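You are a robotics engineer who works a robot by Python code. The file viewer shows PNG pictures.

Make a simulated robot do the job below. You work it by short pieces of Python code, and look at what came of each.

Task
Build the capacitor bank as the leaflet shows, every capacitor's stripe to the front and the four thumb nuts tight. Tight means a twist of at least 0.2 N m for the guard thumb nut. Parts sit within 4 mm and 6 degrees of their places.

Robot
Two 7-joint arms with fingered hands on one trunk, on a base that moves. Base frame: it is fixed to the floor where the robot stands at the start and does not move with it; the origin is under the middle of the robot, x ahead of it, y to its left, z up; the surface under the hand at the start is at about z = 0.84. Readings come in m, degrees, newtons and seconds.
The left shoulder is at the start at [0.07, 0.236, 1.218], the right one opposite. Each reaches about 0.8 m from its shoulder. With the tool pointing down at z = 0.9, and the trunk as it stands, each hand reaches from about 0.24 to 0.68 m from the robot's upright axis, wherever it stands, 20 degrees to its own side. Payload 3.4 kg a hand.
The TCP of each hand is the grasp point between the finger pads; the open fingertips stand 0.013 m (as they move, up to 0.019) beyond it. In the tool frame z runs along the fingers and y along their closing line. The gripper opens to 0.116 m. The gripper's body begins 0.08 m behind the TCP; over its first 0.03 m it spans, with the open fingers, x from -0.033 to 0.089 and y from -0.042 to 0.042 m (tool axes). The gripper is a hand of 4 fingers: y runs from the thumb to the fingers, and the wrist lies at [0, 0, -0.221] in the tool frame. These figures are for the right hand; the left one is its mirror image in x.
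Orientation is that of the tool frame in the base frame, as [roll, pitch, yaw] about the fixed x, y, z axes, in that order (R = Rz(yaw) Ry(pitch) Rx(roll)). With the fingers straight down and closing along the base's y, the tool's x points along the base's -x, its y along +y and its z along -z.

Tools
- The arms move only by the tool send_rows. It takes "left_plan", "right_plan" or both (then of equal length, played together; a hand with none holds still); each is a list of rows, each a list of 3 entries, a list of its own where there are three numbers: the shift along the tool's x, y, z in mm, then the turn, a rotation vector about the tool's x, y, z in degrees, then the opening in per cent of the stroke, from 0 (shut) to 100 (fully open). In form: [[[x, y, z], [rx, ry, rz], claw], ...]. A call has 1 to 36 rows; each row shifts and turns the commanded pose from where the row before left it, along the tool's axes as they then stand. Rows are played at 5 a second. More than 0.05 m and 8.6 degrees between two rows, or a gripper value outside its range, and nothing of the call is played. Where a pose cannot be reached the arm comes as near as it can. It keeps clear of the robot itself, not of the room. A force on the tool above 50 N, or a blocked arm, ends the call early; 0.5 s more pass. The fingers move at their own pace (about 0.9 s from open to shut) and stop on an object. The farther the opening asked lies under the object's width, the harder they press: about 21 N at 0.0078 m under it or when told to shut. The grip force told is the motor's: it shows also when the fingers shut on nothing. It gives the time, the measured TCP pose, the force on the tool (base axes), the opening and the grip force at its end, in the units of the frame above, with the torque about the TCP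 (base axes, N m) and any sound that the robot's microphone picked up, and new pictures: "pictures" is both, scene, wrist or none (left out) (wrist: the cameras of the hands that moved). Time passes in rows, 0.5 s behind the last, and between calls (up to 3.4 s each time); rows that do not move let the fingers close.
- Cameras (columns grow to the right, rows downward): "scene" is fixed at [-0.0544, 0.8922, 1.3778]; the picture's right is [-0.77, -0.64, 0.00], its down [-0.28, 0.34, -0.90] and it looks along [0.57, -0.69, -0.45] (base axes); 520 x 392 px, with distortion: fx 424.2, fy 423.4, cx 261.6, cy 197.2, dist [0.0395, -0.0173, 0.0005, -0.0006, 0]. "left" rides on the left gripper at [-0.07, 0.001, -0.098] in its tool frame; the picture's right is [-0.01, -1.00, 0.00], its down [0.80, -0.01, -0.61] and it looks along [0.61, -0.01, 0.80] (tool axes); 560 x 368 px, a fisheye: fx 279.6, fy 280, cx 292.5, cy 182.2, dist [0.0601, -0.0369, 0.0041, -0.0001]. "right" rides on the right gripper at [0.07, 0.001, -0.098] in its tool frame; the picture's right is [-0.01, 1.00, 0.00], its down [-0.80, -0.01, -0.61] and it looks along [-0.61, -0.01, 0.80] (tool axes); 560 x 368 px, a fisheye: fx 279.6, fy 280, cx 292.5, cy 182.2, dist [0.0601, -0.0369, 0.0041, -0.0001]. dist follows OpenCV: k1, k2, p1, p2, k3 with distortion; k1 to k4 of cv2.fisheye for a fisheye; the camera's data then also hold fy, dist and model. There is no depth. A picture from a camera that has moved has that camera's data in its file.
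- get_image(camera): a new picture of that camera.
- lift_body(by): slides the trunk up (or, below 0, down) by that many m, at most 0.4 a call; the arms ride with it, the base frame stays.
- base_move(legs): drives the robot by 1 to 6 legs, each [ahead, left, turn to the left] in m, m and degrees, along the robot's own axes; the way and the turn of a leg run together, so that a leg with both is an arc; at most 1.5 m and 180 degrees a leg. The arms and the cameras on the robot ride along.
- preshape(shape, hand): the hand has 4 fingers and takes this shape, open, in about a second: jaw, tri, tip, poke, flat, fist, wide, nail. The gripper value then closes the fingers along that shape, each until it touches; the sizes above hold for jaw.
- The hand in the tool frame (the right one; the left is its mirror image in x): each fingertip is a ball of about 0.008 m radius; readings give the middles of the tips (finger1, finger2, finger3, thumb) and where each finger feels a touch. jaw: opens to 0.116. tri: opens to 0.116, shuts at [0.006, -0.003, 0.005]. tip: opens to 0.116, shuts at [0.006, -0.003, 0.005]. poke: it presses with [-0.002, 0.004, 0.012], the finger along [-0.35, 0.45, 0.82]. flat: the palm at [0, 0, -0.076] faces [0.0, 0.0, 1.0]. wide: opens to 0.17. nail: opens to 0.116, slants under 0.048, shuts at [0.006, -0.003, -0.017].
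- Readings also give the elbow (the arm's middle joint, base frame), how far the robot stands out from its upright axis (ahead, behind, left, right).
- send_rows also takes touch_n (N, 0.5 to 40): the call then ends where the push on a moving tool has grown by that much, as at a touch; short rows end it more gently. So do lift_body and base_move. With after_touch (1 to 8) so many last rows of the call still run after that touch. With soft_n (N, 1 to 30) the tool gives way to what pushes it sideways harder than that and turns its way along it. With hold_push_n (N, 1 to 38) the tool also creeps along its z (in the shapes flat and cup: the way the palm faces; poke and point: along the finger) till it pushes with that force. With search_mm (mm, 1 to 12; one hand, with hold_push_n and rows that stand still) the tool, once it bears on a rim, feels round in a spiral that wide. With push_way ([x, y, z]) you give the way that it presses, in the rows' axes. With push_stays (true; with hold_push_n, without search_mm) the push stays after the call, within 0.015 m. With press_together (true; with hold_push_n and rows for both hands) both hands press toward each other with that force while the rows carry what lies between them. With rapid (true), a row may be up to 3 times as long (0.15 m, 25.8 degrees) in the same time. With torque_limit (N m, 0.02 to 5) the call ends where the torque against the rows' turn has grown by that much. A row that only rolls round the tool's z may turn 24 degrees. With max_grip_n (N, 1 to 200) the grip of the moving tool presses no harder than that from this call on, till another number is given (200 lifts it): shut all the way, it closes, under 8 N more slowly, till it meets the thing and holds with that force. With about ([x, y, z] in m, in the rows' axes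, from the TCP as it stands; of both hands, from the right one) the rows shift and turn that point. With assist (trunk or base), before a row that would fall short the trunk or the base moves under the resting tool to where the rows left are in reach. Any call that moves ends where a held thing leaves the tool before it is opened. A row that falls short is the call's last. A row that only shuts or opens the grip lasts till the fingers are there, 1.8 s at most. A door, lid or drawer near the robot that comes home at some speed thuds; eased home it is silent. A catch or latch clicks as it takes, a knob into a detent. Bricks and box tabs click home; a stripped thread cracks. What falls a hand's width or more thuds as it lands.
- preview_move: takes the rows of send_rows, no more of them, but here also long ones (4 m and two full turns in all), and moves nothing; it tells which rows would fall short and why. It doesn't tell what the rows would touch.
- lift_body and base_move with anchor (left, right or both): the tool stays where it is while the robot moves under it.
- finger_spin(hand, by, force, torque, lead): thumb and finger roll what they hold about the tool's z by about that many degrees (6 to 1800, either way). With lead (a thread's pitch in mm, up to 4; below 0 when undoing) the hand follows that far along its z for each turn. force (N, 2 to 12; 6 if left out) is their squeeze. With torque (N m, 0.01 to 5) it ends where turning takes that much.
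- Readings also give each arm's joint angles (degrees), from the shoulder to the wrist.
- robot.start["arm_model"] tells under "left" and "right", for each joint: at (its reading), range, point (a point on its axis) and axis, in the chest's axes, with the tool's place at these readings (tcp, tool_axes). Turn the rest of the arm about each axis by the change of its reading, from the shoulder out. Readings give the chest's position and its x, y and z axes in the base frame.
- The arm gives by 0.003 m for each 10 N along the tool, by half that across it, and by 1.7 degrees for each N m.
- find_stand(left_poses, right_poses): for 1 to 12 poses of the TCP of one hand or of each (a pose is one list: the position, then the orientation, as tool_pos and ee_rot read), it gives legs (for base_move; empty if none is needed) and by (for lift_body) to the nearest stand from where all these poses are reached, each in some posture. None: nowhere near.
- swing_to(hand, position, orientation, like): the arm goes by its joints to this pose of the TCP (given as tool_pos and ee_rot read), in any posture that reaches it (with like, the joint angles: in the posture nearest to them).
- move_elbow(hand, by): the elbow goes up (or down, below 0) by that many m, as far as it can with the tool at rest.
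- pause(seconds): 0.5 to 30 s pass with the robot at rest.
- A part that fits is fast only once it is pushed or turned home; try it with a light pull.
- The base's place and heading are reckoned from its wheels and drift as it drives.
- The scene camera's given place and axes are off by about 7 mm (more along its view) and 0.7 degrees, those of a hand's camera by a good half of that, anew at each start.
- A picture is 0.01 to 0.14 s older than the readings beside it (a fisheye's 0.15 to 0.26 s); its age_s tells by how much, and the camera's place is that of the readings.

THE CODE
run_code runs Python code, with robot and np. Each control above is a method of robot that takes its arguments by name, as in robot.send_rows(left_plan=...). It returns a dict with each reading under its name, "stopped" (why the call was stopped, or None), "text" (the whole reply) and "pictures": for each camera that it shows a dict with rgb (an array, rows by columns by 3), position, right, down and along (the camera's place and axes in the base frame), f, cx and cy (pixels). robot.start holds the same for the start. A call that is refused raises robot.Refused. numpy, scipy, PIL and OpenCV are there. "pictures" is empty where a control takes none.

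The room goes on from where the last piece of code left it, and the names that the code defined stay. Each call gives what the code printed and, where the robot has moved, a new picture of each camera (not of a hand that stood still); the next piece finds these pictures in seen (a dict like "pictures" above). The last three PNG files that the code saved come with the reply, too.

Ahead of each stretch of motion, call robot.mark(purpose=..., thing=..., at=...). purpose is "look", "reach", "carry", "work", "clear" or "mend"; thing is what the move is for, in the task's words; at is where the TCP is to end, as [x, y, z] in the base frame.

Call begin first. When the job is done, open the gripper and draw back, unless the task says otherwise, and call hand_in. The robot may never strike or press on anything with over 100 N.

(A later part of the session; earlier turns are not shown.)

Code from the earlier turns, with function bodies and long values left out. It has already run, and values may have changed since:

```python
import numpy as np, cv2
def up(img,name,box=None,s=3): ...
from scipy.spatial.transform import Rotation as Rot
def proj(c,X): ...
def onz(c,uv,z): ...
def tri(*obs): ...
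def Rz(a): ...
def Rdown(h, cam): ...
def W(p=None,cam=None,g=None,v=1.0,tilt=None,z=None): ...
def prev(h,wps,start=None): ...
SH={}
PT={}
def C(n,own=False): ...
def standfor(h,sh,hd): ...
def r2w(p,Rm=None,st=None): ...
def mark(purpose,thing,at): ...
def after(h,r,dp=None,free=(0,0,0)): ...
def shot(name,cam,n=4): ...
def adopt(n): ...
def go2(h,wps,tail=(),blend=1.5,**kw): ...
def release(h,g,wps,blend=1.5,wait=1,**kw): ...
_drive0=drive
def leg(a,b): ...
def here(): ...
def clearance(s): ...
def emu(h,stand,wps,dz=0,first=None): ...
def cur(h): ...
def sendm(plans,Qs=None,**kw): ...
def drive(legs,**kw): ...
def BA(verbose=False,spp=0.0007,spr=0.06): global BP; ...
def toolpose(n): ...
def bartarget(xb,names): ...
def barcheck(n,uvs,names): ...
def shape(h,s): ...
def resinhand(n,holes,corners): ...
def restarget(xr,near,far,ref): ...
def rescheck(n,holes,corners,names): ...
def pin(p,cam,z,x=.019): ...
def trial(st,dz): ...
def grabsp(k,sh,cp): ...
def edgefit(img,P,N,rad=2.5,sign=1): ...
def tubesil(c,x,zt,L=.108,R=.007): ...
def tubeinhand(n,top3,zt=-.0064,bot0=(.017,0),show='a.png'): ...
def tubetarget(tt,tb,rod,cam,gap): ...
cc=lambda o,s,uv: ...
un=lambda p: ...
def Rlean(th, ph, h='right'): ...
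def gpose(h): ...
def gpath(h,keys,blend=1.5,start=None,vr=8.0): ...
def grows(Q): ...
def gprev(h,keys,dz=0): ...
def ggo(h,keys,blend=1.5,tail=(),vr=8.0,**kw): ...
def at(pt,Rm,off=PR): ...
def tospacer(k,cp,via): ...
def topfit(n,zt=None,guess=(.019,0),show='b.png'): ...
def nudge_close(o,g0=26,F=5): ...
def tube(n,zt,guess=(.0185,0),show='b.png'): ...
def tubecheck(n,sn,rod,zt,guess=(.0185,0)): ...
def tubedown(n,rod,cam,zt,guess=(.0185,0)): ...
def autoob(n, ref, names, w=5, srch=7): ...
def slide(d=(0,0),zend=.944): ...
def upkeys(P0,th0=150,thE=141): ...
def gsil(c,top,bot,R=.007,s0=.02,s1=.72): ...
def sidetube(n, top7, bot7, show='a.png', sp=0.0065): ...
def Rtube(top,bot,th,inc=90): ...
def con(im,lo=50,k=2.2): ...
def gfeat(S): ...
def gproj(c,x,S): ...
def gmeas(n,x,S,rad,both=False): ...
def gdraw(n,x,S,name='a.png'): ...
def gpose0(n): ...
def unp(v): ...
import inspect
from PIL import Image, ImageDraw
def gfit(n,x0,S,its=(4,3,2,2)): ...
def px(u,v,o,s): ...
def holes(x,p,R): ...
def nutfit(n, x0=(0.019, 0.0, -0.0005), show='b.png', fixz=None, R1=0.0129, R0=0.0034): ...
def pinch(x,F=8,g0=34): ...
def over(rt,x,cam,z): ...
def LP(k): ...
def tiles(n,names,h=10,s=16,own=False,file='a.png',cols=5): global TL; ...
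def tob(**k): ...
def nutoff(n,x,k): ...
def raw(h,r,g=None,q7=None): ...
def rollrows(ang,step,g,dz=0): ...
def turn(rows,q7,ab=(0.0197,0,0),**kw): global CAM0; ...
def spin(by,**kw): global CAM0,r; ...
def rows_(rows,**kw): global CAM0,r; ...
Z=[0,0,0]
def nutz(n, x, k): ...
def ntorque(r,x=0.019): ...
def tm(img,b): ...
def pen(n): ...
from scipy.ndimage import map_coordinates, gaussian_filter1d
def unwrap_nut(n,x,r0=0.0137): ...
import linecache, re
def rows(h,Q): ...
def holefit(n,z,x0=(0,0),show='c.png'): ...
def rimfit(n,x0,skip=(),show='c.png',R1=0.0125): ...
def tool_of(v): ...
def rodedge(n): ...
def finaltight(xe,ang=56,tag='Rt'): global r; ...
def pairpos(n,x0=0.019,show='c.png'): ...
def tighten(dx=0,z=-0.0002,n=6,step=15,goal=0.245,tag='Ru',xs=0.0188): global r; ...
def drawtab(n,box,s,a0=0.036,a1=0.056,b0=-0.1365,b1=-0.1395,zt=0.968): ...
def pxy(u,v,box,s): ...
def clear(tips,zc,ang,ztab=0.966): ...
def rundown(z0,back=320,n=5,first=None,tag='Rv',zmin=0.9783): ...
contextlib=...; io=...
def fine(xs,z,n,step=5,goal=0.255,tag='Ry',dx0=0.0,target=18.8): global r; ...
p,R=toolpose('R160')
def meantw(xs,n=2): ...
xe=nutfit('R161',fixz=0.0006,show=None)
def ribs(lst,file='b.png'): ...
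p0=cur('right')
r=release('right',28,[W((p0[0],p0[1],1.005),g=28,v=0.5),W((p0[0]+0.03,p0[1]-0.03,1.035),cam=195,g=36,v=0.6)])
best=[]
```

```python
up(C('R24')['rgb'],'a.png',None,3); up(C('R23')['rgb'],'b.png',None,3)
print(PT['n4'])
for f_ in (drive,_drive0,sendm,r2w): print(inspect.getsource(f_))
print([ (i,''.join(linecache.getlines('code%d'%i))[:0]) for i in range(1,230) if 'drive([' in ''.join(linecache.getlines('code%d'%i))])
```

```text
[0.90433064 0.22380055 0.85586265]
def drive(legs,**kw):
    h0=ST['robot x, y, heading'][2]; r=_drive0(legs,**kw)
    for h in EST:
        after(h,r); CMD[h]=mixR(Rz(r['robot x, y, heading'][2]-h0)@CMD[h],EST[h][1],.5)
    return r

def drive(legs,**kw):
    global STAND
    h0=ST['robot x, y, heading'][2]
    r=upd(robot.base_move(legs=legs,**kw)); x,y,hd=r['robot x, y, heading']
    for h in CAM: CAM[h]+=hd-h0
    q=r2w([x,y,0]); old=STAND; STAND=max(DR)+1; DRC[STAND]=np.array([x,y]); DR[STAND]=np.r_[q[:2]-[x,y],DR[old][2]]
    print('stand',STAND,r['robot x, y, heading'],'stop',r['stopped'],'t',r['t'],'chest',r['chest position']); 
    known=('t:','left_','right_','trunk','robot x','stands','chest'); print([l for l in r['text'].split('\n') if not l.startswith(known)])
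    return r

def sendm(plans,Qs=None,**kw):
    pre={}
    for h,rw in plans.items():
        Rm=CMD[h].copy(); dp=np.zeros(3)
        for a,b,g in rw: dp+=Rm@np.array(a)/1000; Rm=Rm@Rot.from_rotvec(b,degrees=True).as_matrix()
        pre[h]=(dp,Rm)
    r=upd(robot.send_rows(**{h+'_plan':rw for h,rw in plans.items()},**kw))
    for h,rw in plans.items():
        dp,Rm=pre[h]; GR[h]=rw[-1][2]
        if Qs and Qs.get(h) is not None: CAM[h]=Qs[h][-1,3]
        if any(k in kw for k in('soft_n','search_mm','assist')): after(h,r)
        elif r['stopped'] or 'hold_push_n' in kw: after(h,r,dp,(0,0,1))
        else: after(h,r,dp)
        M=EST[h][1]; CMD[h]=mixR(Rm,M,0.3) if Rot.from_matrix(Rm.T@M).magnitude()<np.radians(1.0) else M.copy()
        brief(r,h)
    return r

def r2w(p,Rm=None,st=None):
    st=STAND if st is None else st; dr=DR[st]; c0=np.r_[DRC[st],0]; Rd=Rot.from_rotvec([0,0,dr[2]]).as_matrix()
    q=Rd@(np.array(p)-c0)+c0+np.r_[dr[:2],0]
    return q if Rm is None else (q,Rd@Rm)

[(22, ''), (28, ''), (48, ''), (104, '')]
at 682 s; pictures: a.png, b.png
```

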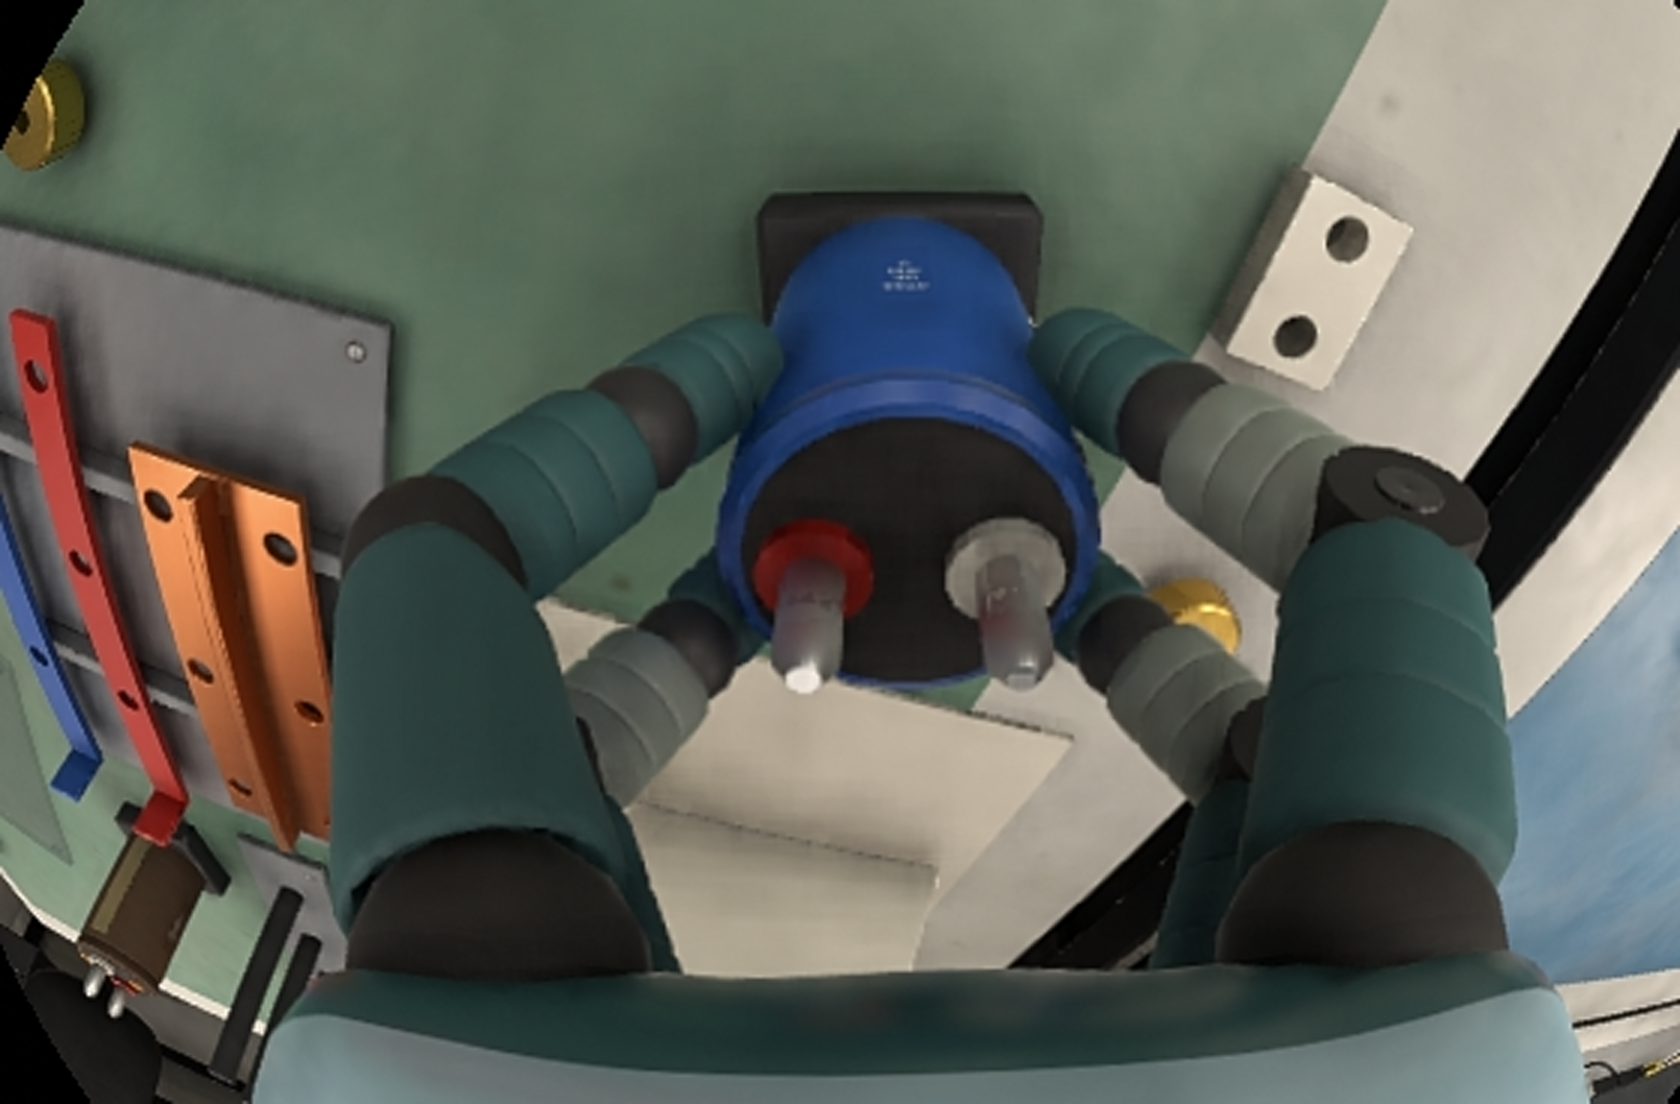

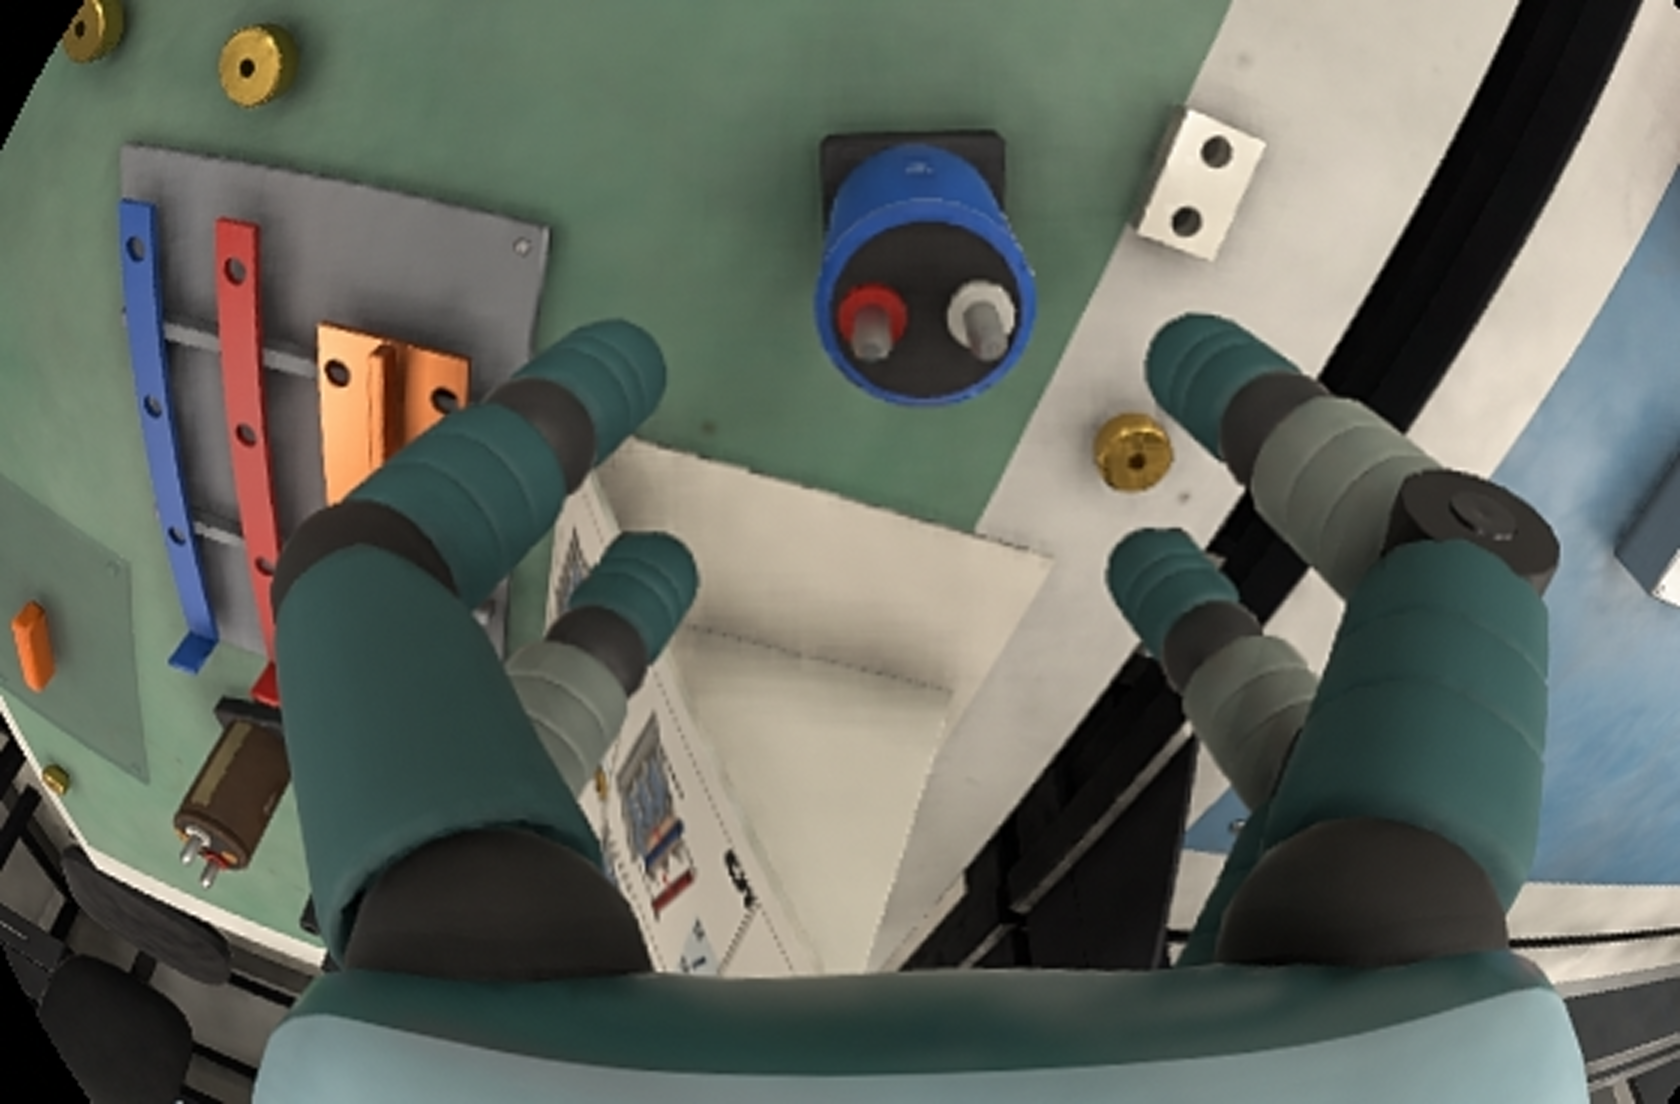

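```python
print('bench corner',onz(C('R140',1),(213/3-.5,490/3-.5),0.84))
X=tri((C('R155'),(359.5,46.5)),(C('R158'),(364,36)),(C('R145'),(202,3))); print('e-stop',X)
X=np.array(X[0] if isinstance(X,tuple) else X); h_=here(); print('in robot frame',Rz(-h_[2])@(X-[h_[0],h_[1],0]))
up(C('R142')['rgb'],'a.png',None,3); up(C('R143')['rgb'],'b.png',None,3); up(C('R155')['rgb'],'c.png',None,3)
def leanpose(p,cam,lean,x=0.019,zt=0.0045):
    tv=np.array([-np.sin(np.radians(cam)),np.cos(np.radians(cam)),0])*lean
    Rm=Rot.from_rotvec(tv,degrees=True).as_matrix()@Rdown('right',cam)
    return np.array(p)-Rm@np.array([x,0,zt]),tv[:2],Rm
def emu2(h,stand,wps,dz=0,first=None):
    dth=here()[2]-stand[2]; out=[]
    for w in wps:
        w=dict(w)
        if w['tilt'] is not None: w['tilt']=Rz(dth)[:2,:2]@np.array(w['tilt'])
        out.append(w)
    emu(h,stand,out,dz,first)
G4=np.r_[PT['n4'][:2],0.851]
for st in ((0.125,0.43,60),(0.11,0.395,65),(0.10,0.39,70)):
    for cam,lean in ((135,30),(135,25)):
        tp,tv,Rm=leanpose(G4,cam,lean); wr=tp-0.221*Rm[:,2]
        sh=np.array(st[:2])+(Rz(st[2])@[.07,-.237,0])[:2]
        print(st,cam,lean,'clear',round(clearance(st),3),'tcp',tp.round(3),'wrist',wr.round(3),'SW',np.linalg.norm(wr-np.r_[sh,1.329]).round(3))
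        emu2('right',np.array(st),[W((0.53,0.60,1.035),cam=195),W((0.74,0.42,0.98),cam=150,tilt=tv*0.7),W(tp+[-0.03,0.03,0.06],cam=cam,tilt=tv),W(tp)])
```

```text
bench corner [0.33109711 0.92112038 0.84      ]
e-stop (array([0.1004, 0.508 , 0.2607]), [[-0.2, 0.4], [-0.3, -0.4], [-0.4, -0.3]])
in robot frame [0.14102087 0.11935801 0.2607    ]
(0.125, 0.43, 60) 135 30 clear 0.028 tcp [0.914 0.214 0.864] wrist [0.836 0.292 1.056] SW 0.55
20 rows: every row is in reach
(0.125, 0.43, 60) 135 25 clear 0.028 tcp [0.915 0.213 0.863] wrist [0.849 0.279 1.063] SW 0.56
20 rows: every row is in reach
(0.11, 0.395, 65) 135 30 clear 0.028 tcp [0.914 0.214 0.864] wrist [0.836 0.292 1.056] SW 0.558
21 rows: every row is in reach
(0.11, 0.395, 65) 135 25 clear 0.028 tcp [0.915 0.213 0.863] wrist [0.849 0.279 1.063] SW 0.567
21 rows: every row is in reach
(0.1, 0.39, 70) 135 30 clear 0.031 tcp [0.914 0.214 0.864] wrist [0.836 0.292 1.056] SW 0.567
21 rows: every row is in reach
(0.1, 0.39, 70) 135 25 clear 0.031 tcp [0.915 0.213 0.863] wrist [0.849 0.279 1.063] SW 0.576
21 rows: every row is in reach
at 682 s; pictures: scene, a.png, b.png, c.png
```

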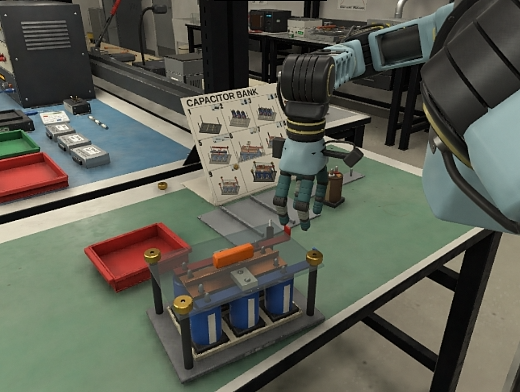

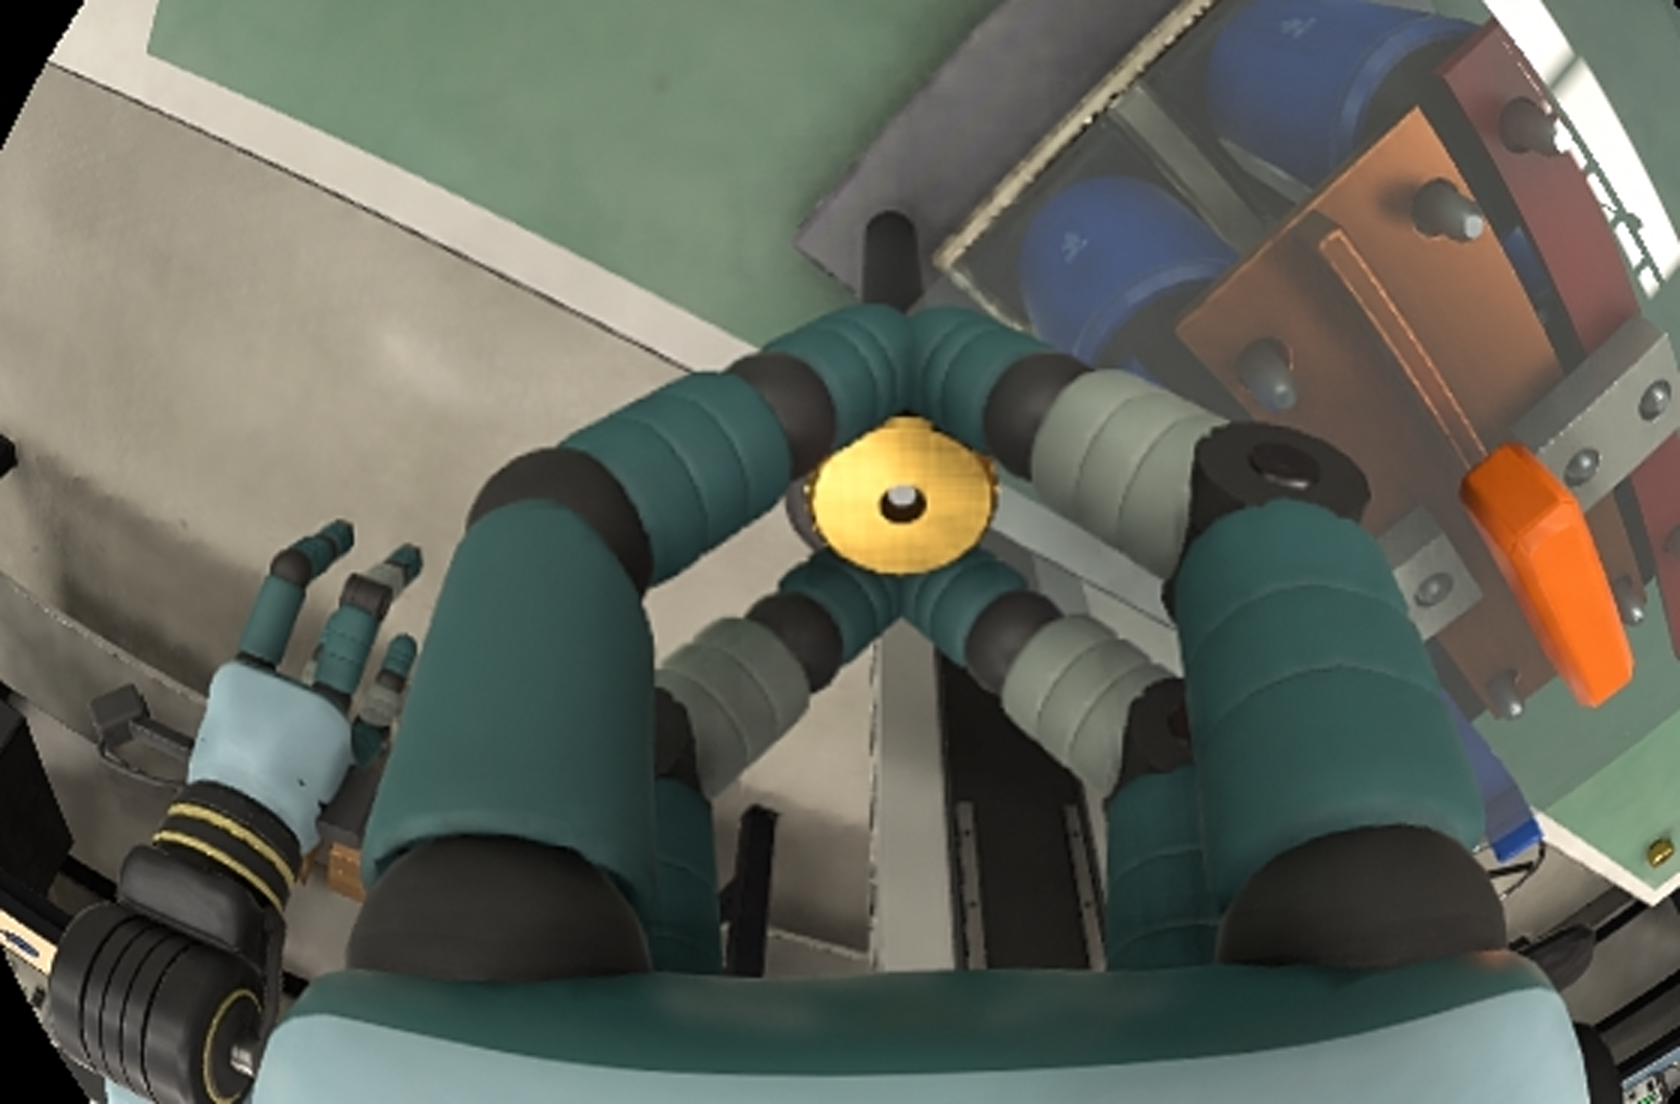

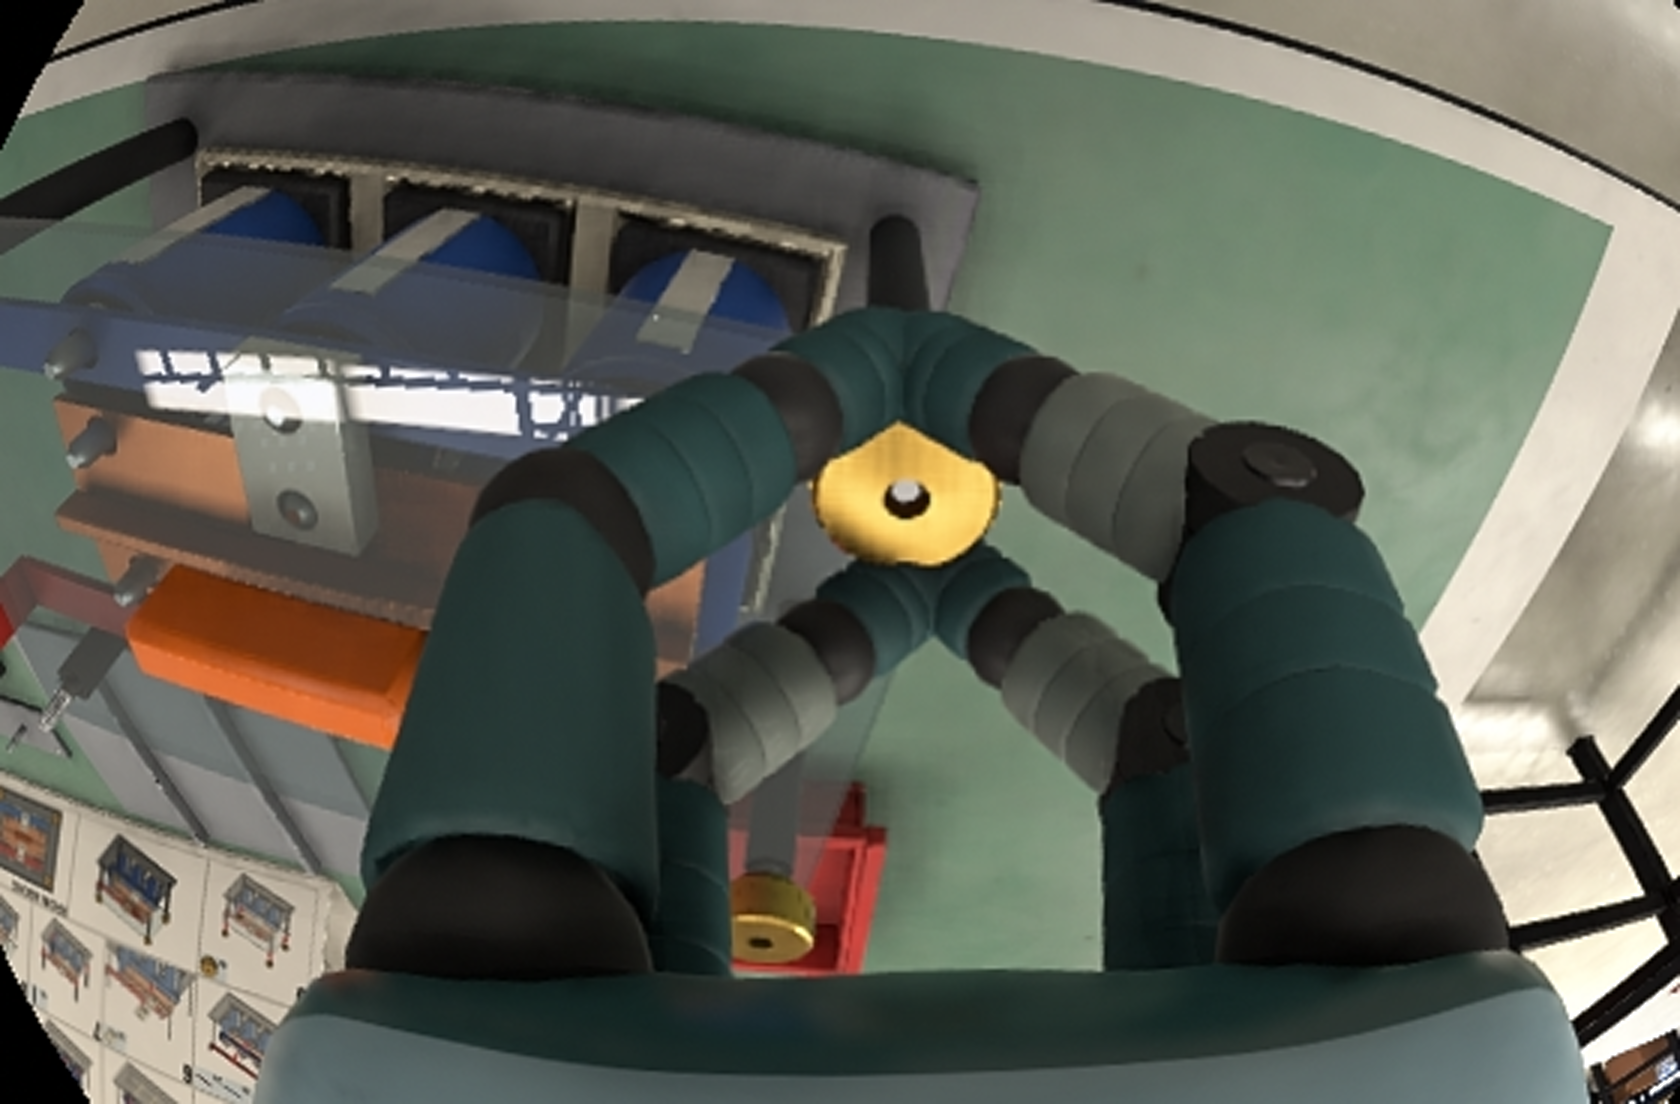

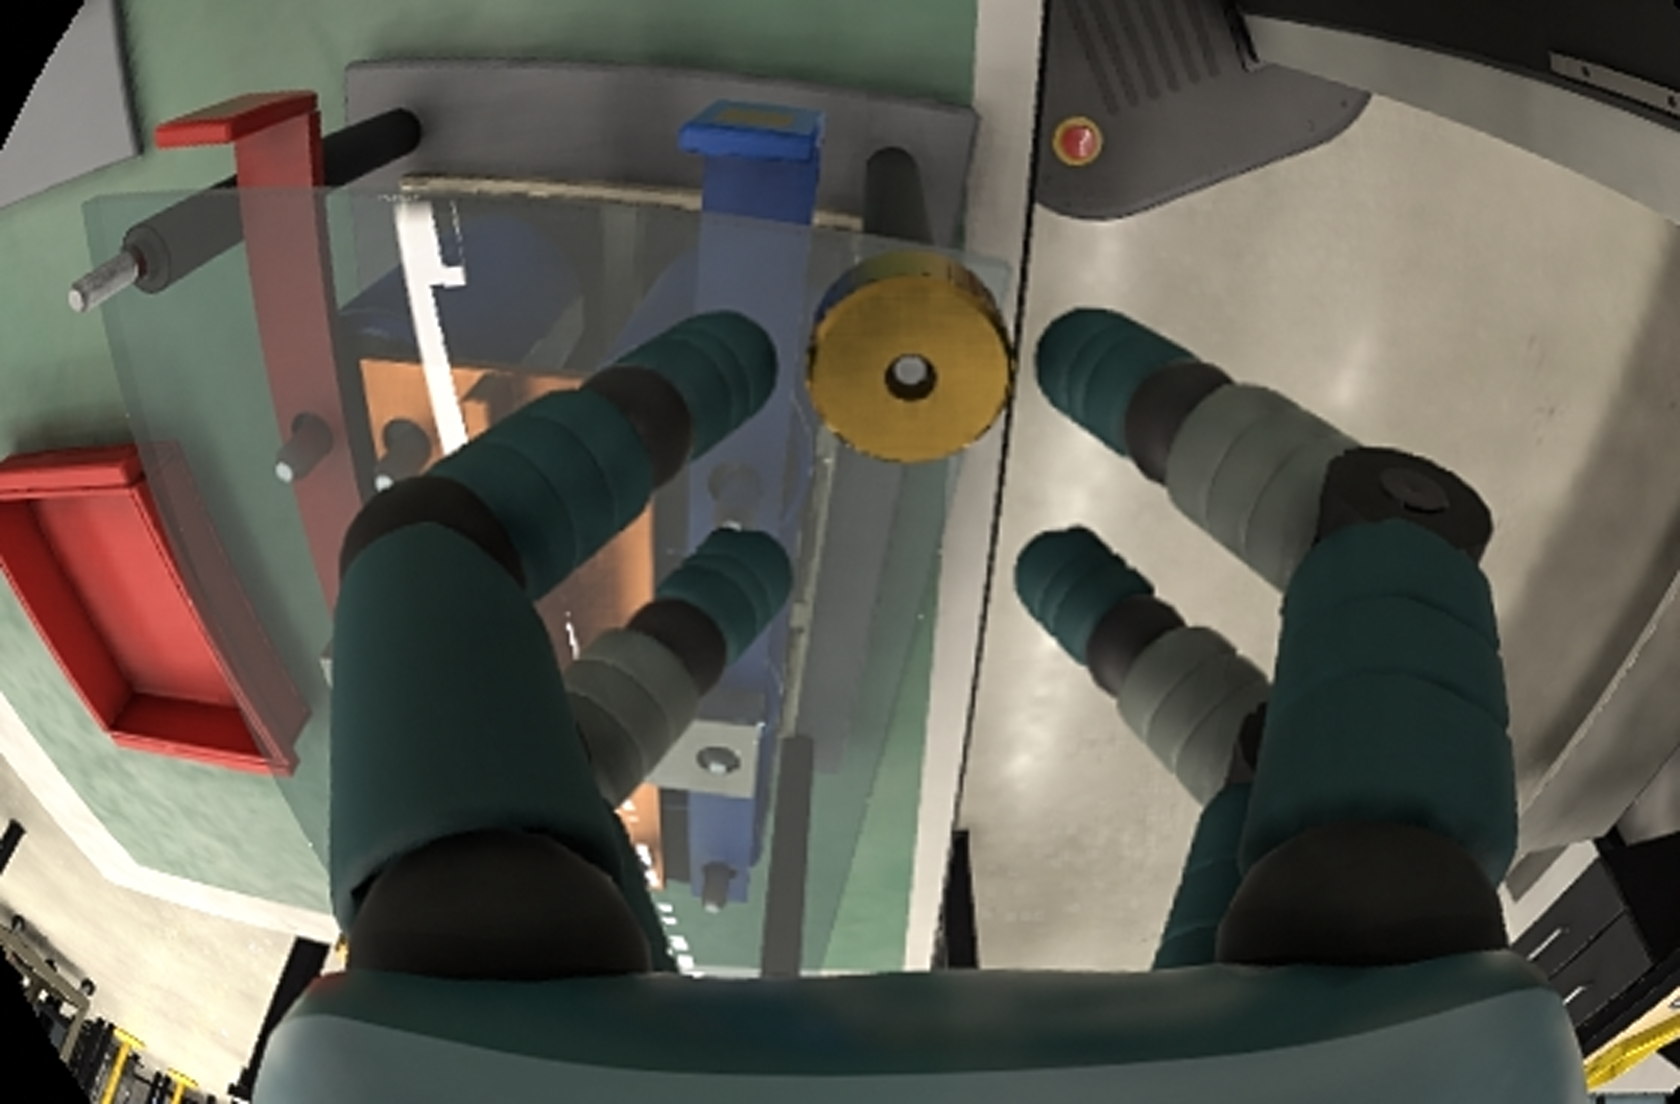

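```python
S4=np.array([0.122,0.425,60]); h_=here(); lg=leg(h_,S4); print(h_,lg,clearance((0.114,0.308,50)),clearance(S4))
def arc(a,lg,n=10):
    s=np.array(a,float); out=[s.copy()]
    for i in range(n*20):
        s[:2]+=Rz(s[2]+lg[2]/(n*40))[:2,:2]@np.array(lg[:2])/(n*20); s[2]+=lg[2]/(n*20)
        if i%20==19: out.append(s.copy())
    return out
pc=Rz(-h_[2])[:2,:2]@(cur('right')[:2]-h_[:2])
for s_ in arc(h_,lg,5): print(s_.round(3),round(clearance(s_),3),'hand',(s_[:2]+Rz(s_[2])[:2,:2]@pc).round(3))
ims=[]
for n_ in ('R142','R112'):
    c=C(n_); im=Image.fromarray(c['rgb']).resize((1120,736),Image.BICUBIC); dr=ImageDraw.Draw(im)
    for z_ in np.arange(0,1.4,0.1):
        q=(proj(c,np.array([-0.054,0.892,z_]))+.5)*2; dr.ellipse([q[0]-3,q[1]-3,q[0]+3,q[1]+3],fill='magenta')
    ims.append(np.array(im)[:,:760])
Image.fromarray(np.hstack(ims)).save('a.png')
```

```text
[-1.73137081e-03  3.54044151e-01  1.61963754e+01] [0.1446, -0.021, 43.8] 0.032013370106897324 0.029774648469540033
[-2.0000e-03  3.5400e-01  1.6196e+01] 0.222 hand [0.313 0.369]
[ 0.027  0.36  24.956] 0.177 hand [0.335 0.423]
[ 0.054  0.371 33.716] 0.134 hand [0.349 0.48 ]
[ 0.079  0.385 42.476] 0.095 hand [0.355 0.538]
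[ 0.102  0.404 51.236] 0.06 hand [0.351 0.596]
[ 0.122  0.425 59.996] 0.03 hand [0.338 0.653]
at 682 s; pictures: a.png
```

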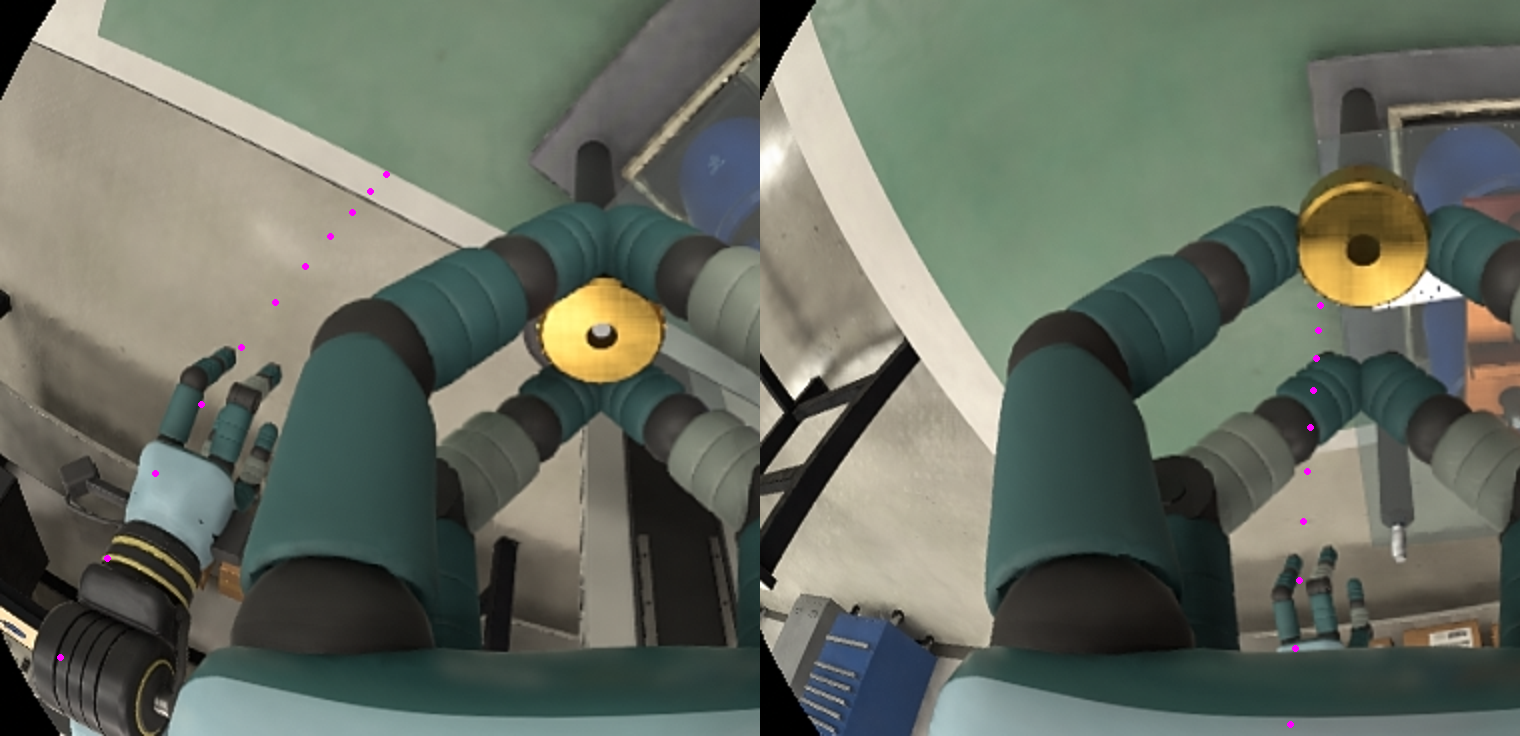

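```python
tp,tv,Rm4=leanpose(G4,135,30)
mark('reach','thumb nut',tp.tolist())
r=drive([lg]); print(here(),clearance(here()),cur('right'))
hov=tp+np.array([-0.025,0.025,0.05])
wps=[W((0.54,0.60,1.035),cam=195),W((0.74,0.43,0.99),cam=152,tilt=tv*0.7),W(hov,cam=135,tilt=tv,g=36,v=0.7)]
pr=prev('right',wps+[W(tp)])
shot('R163','right'); shot('S115','scene')
```

```text
stand 5 [0.1215, 0.4244, 59.5] stop None t 684.7 chest [0.1209, 0.4247, 1.3299]
[]
[ 0.11945072  0.42482504 59.5963754 ] 0.03287127519292103 [ 3.37550525e-01  6.50455440e-01  1.03550000e+00  2.38157714e+02
 -2.54193502e-02  1.58825157e-02  3.60000000e+01]
22 rows: every row is in reach
right fingertips at the last pose, as now bent (base frame): [[0.923, 0.24, 0.85], [0.947, 0.217, 0.869], [0.905, 0.176, 0.869], [0.882, 0.199, 0.85]]
at 685 s; pictures: scene, right, left
```

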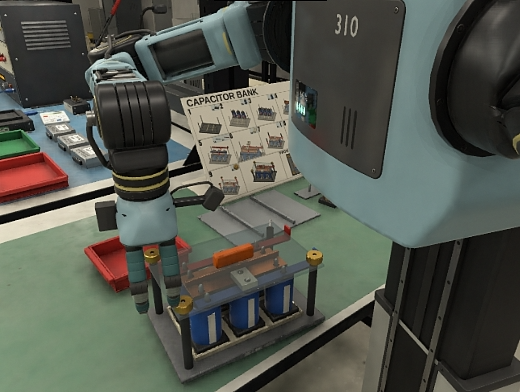

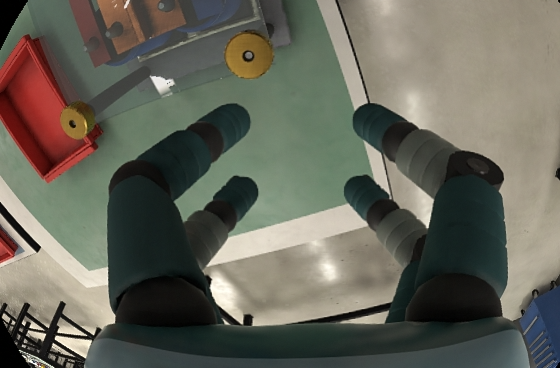

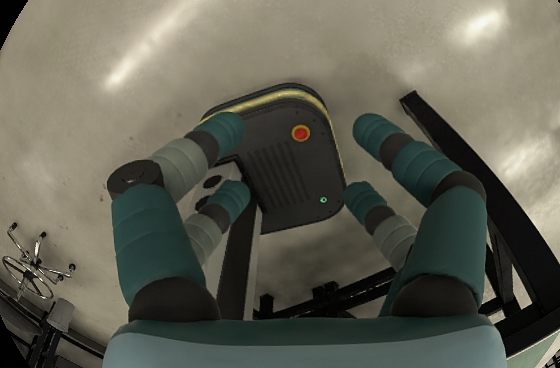

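```python
tiles('R163',['rtFL','P1r','P1w','P6r','P6w','tA'],h=16,s=10)
```

```text
at 685 s; pictures: a.png
```

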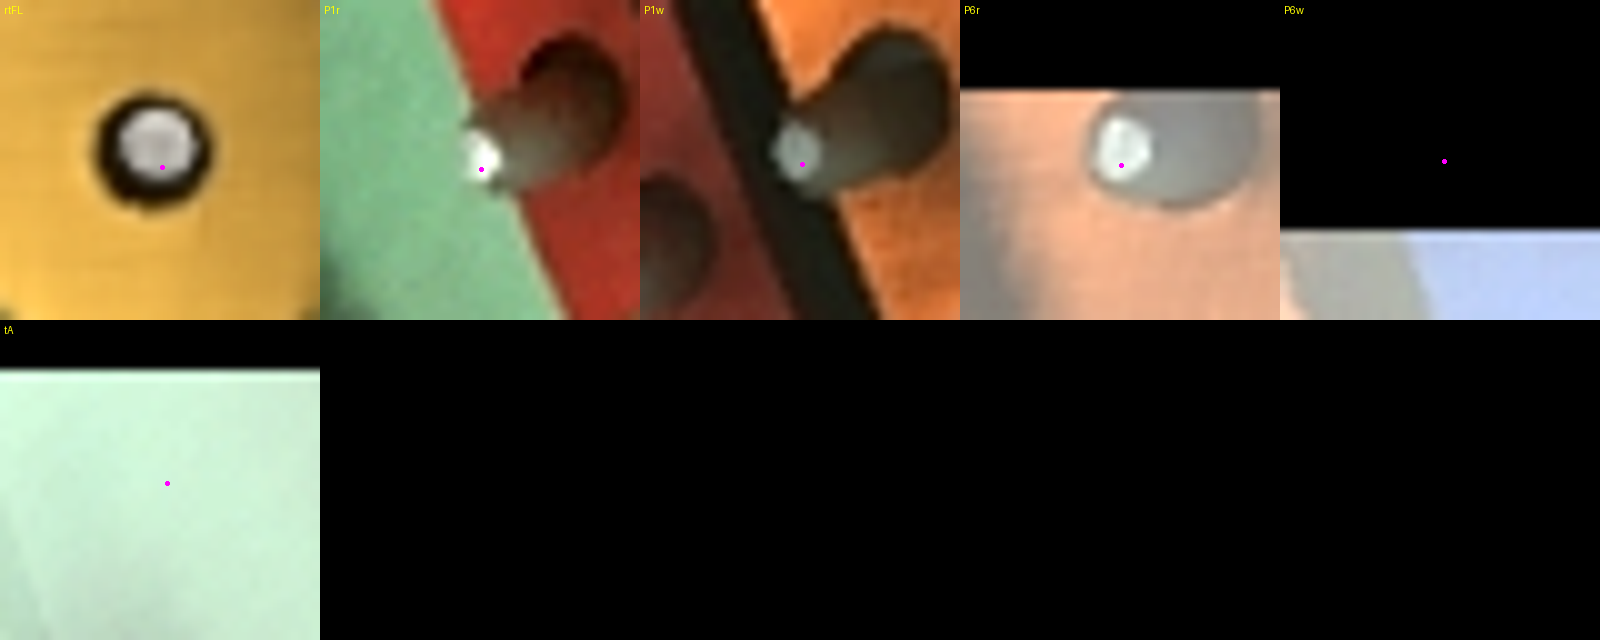

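```python
tob(rtFL=(157,145),P1r=(481,157),P1w=(798,153),P6r=(1123,149)); BA(); adopt('R163')
r=go2('right',wps,tail=[36,36]); print(r['right_elbow'],r['chest position'])
shot('R164','right'); shot('S116','scene')
tiles('R164',['n4'],h=30,s=10,cols=1)
up(C('R164')['rgb'],'b.png',None,3)
```

```text
rms px 0.34 big []
right [-3.5  2.9  1.6] [-0.13 -0.12 -0.  ] BP [0.3719 0.4753] -18.96 [0.1149 0.0699 0.8515 0.976  0.103  0.0668 0.8584] stand [-0.84  3.38 -0.07]
{'R153': [-0.25, 0.51, 0.46, 0.02, 0.01, 0.01], 'R160': [0.91, 0.29, -1.01, -0.01, 0.01, -0.02], 'R163': [-0.0, 0.0, 0.31, -0.0, -0.0, -0.0]}
right t 690.4 stop None pos [0.8885 0.2386 0.9147] cam 134.9 tilt [-21.21 -21.17] F [-0.4, -0.8, 0.1] T [-0.01, 0.02, -0.03] w 0.0406 gf 0.1 q [44.4, 93.7, -94.0, 72.4, 69.7, -44.5, 15.3]
    right_mean force: [0.33, -0.19, -0.27] | right joints allow a turn about the tool's z of: [150.0, -180.0]
[0.6007, 0.2303, 1.3121] [0.1226, 0.4231, 1.3236]
at 690 s; pictures: scene, right, a.png, b.png
```

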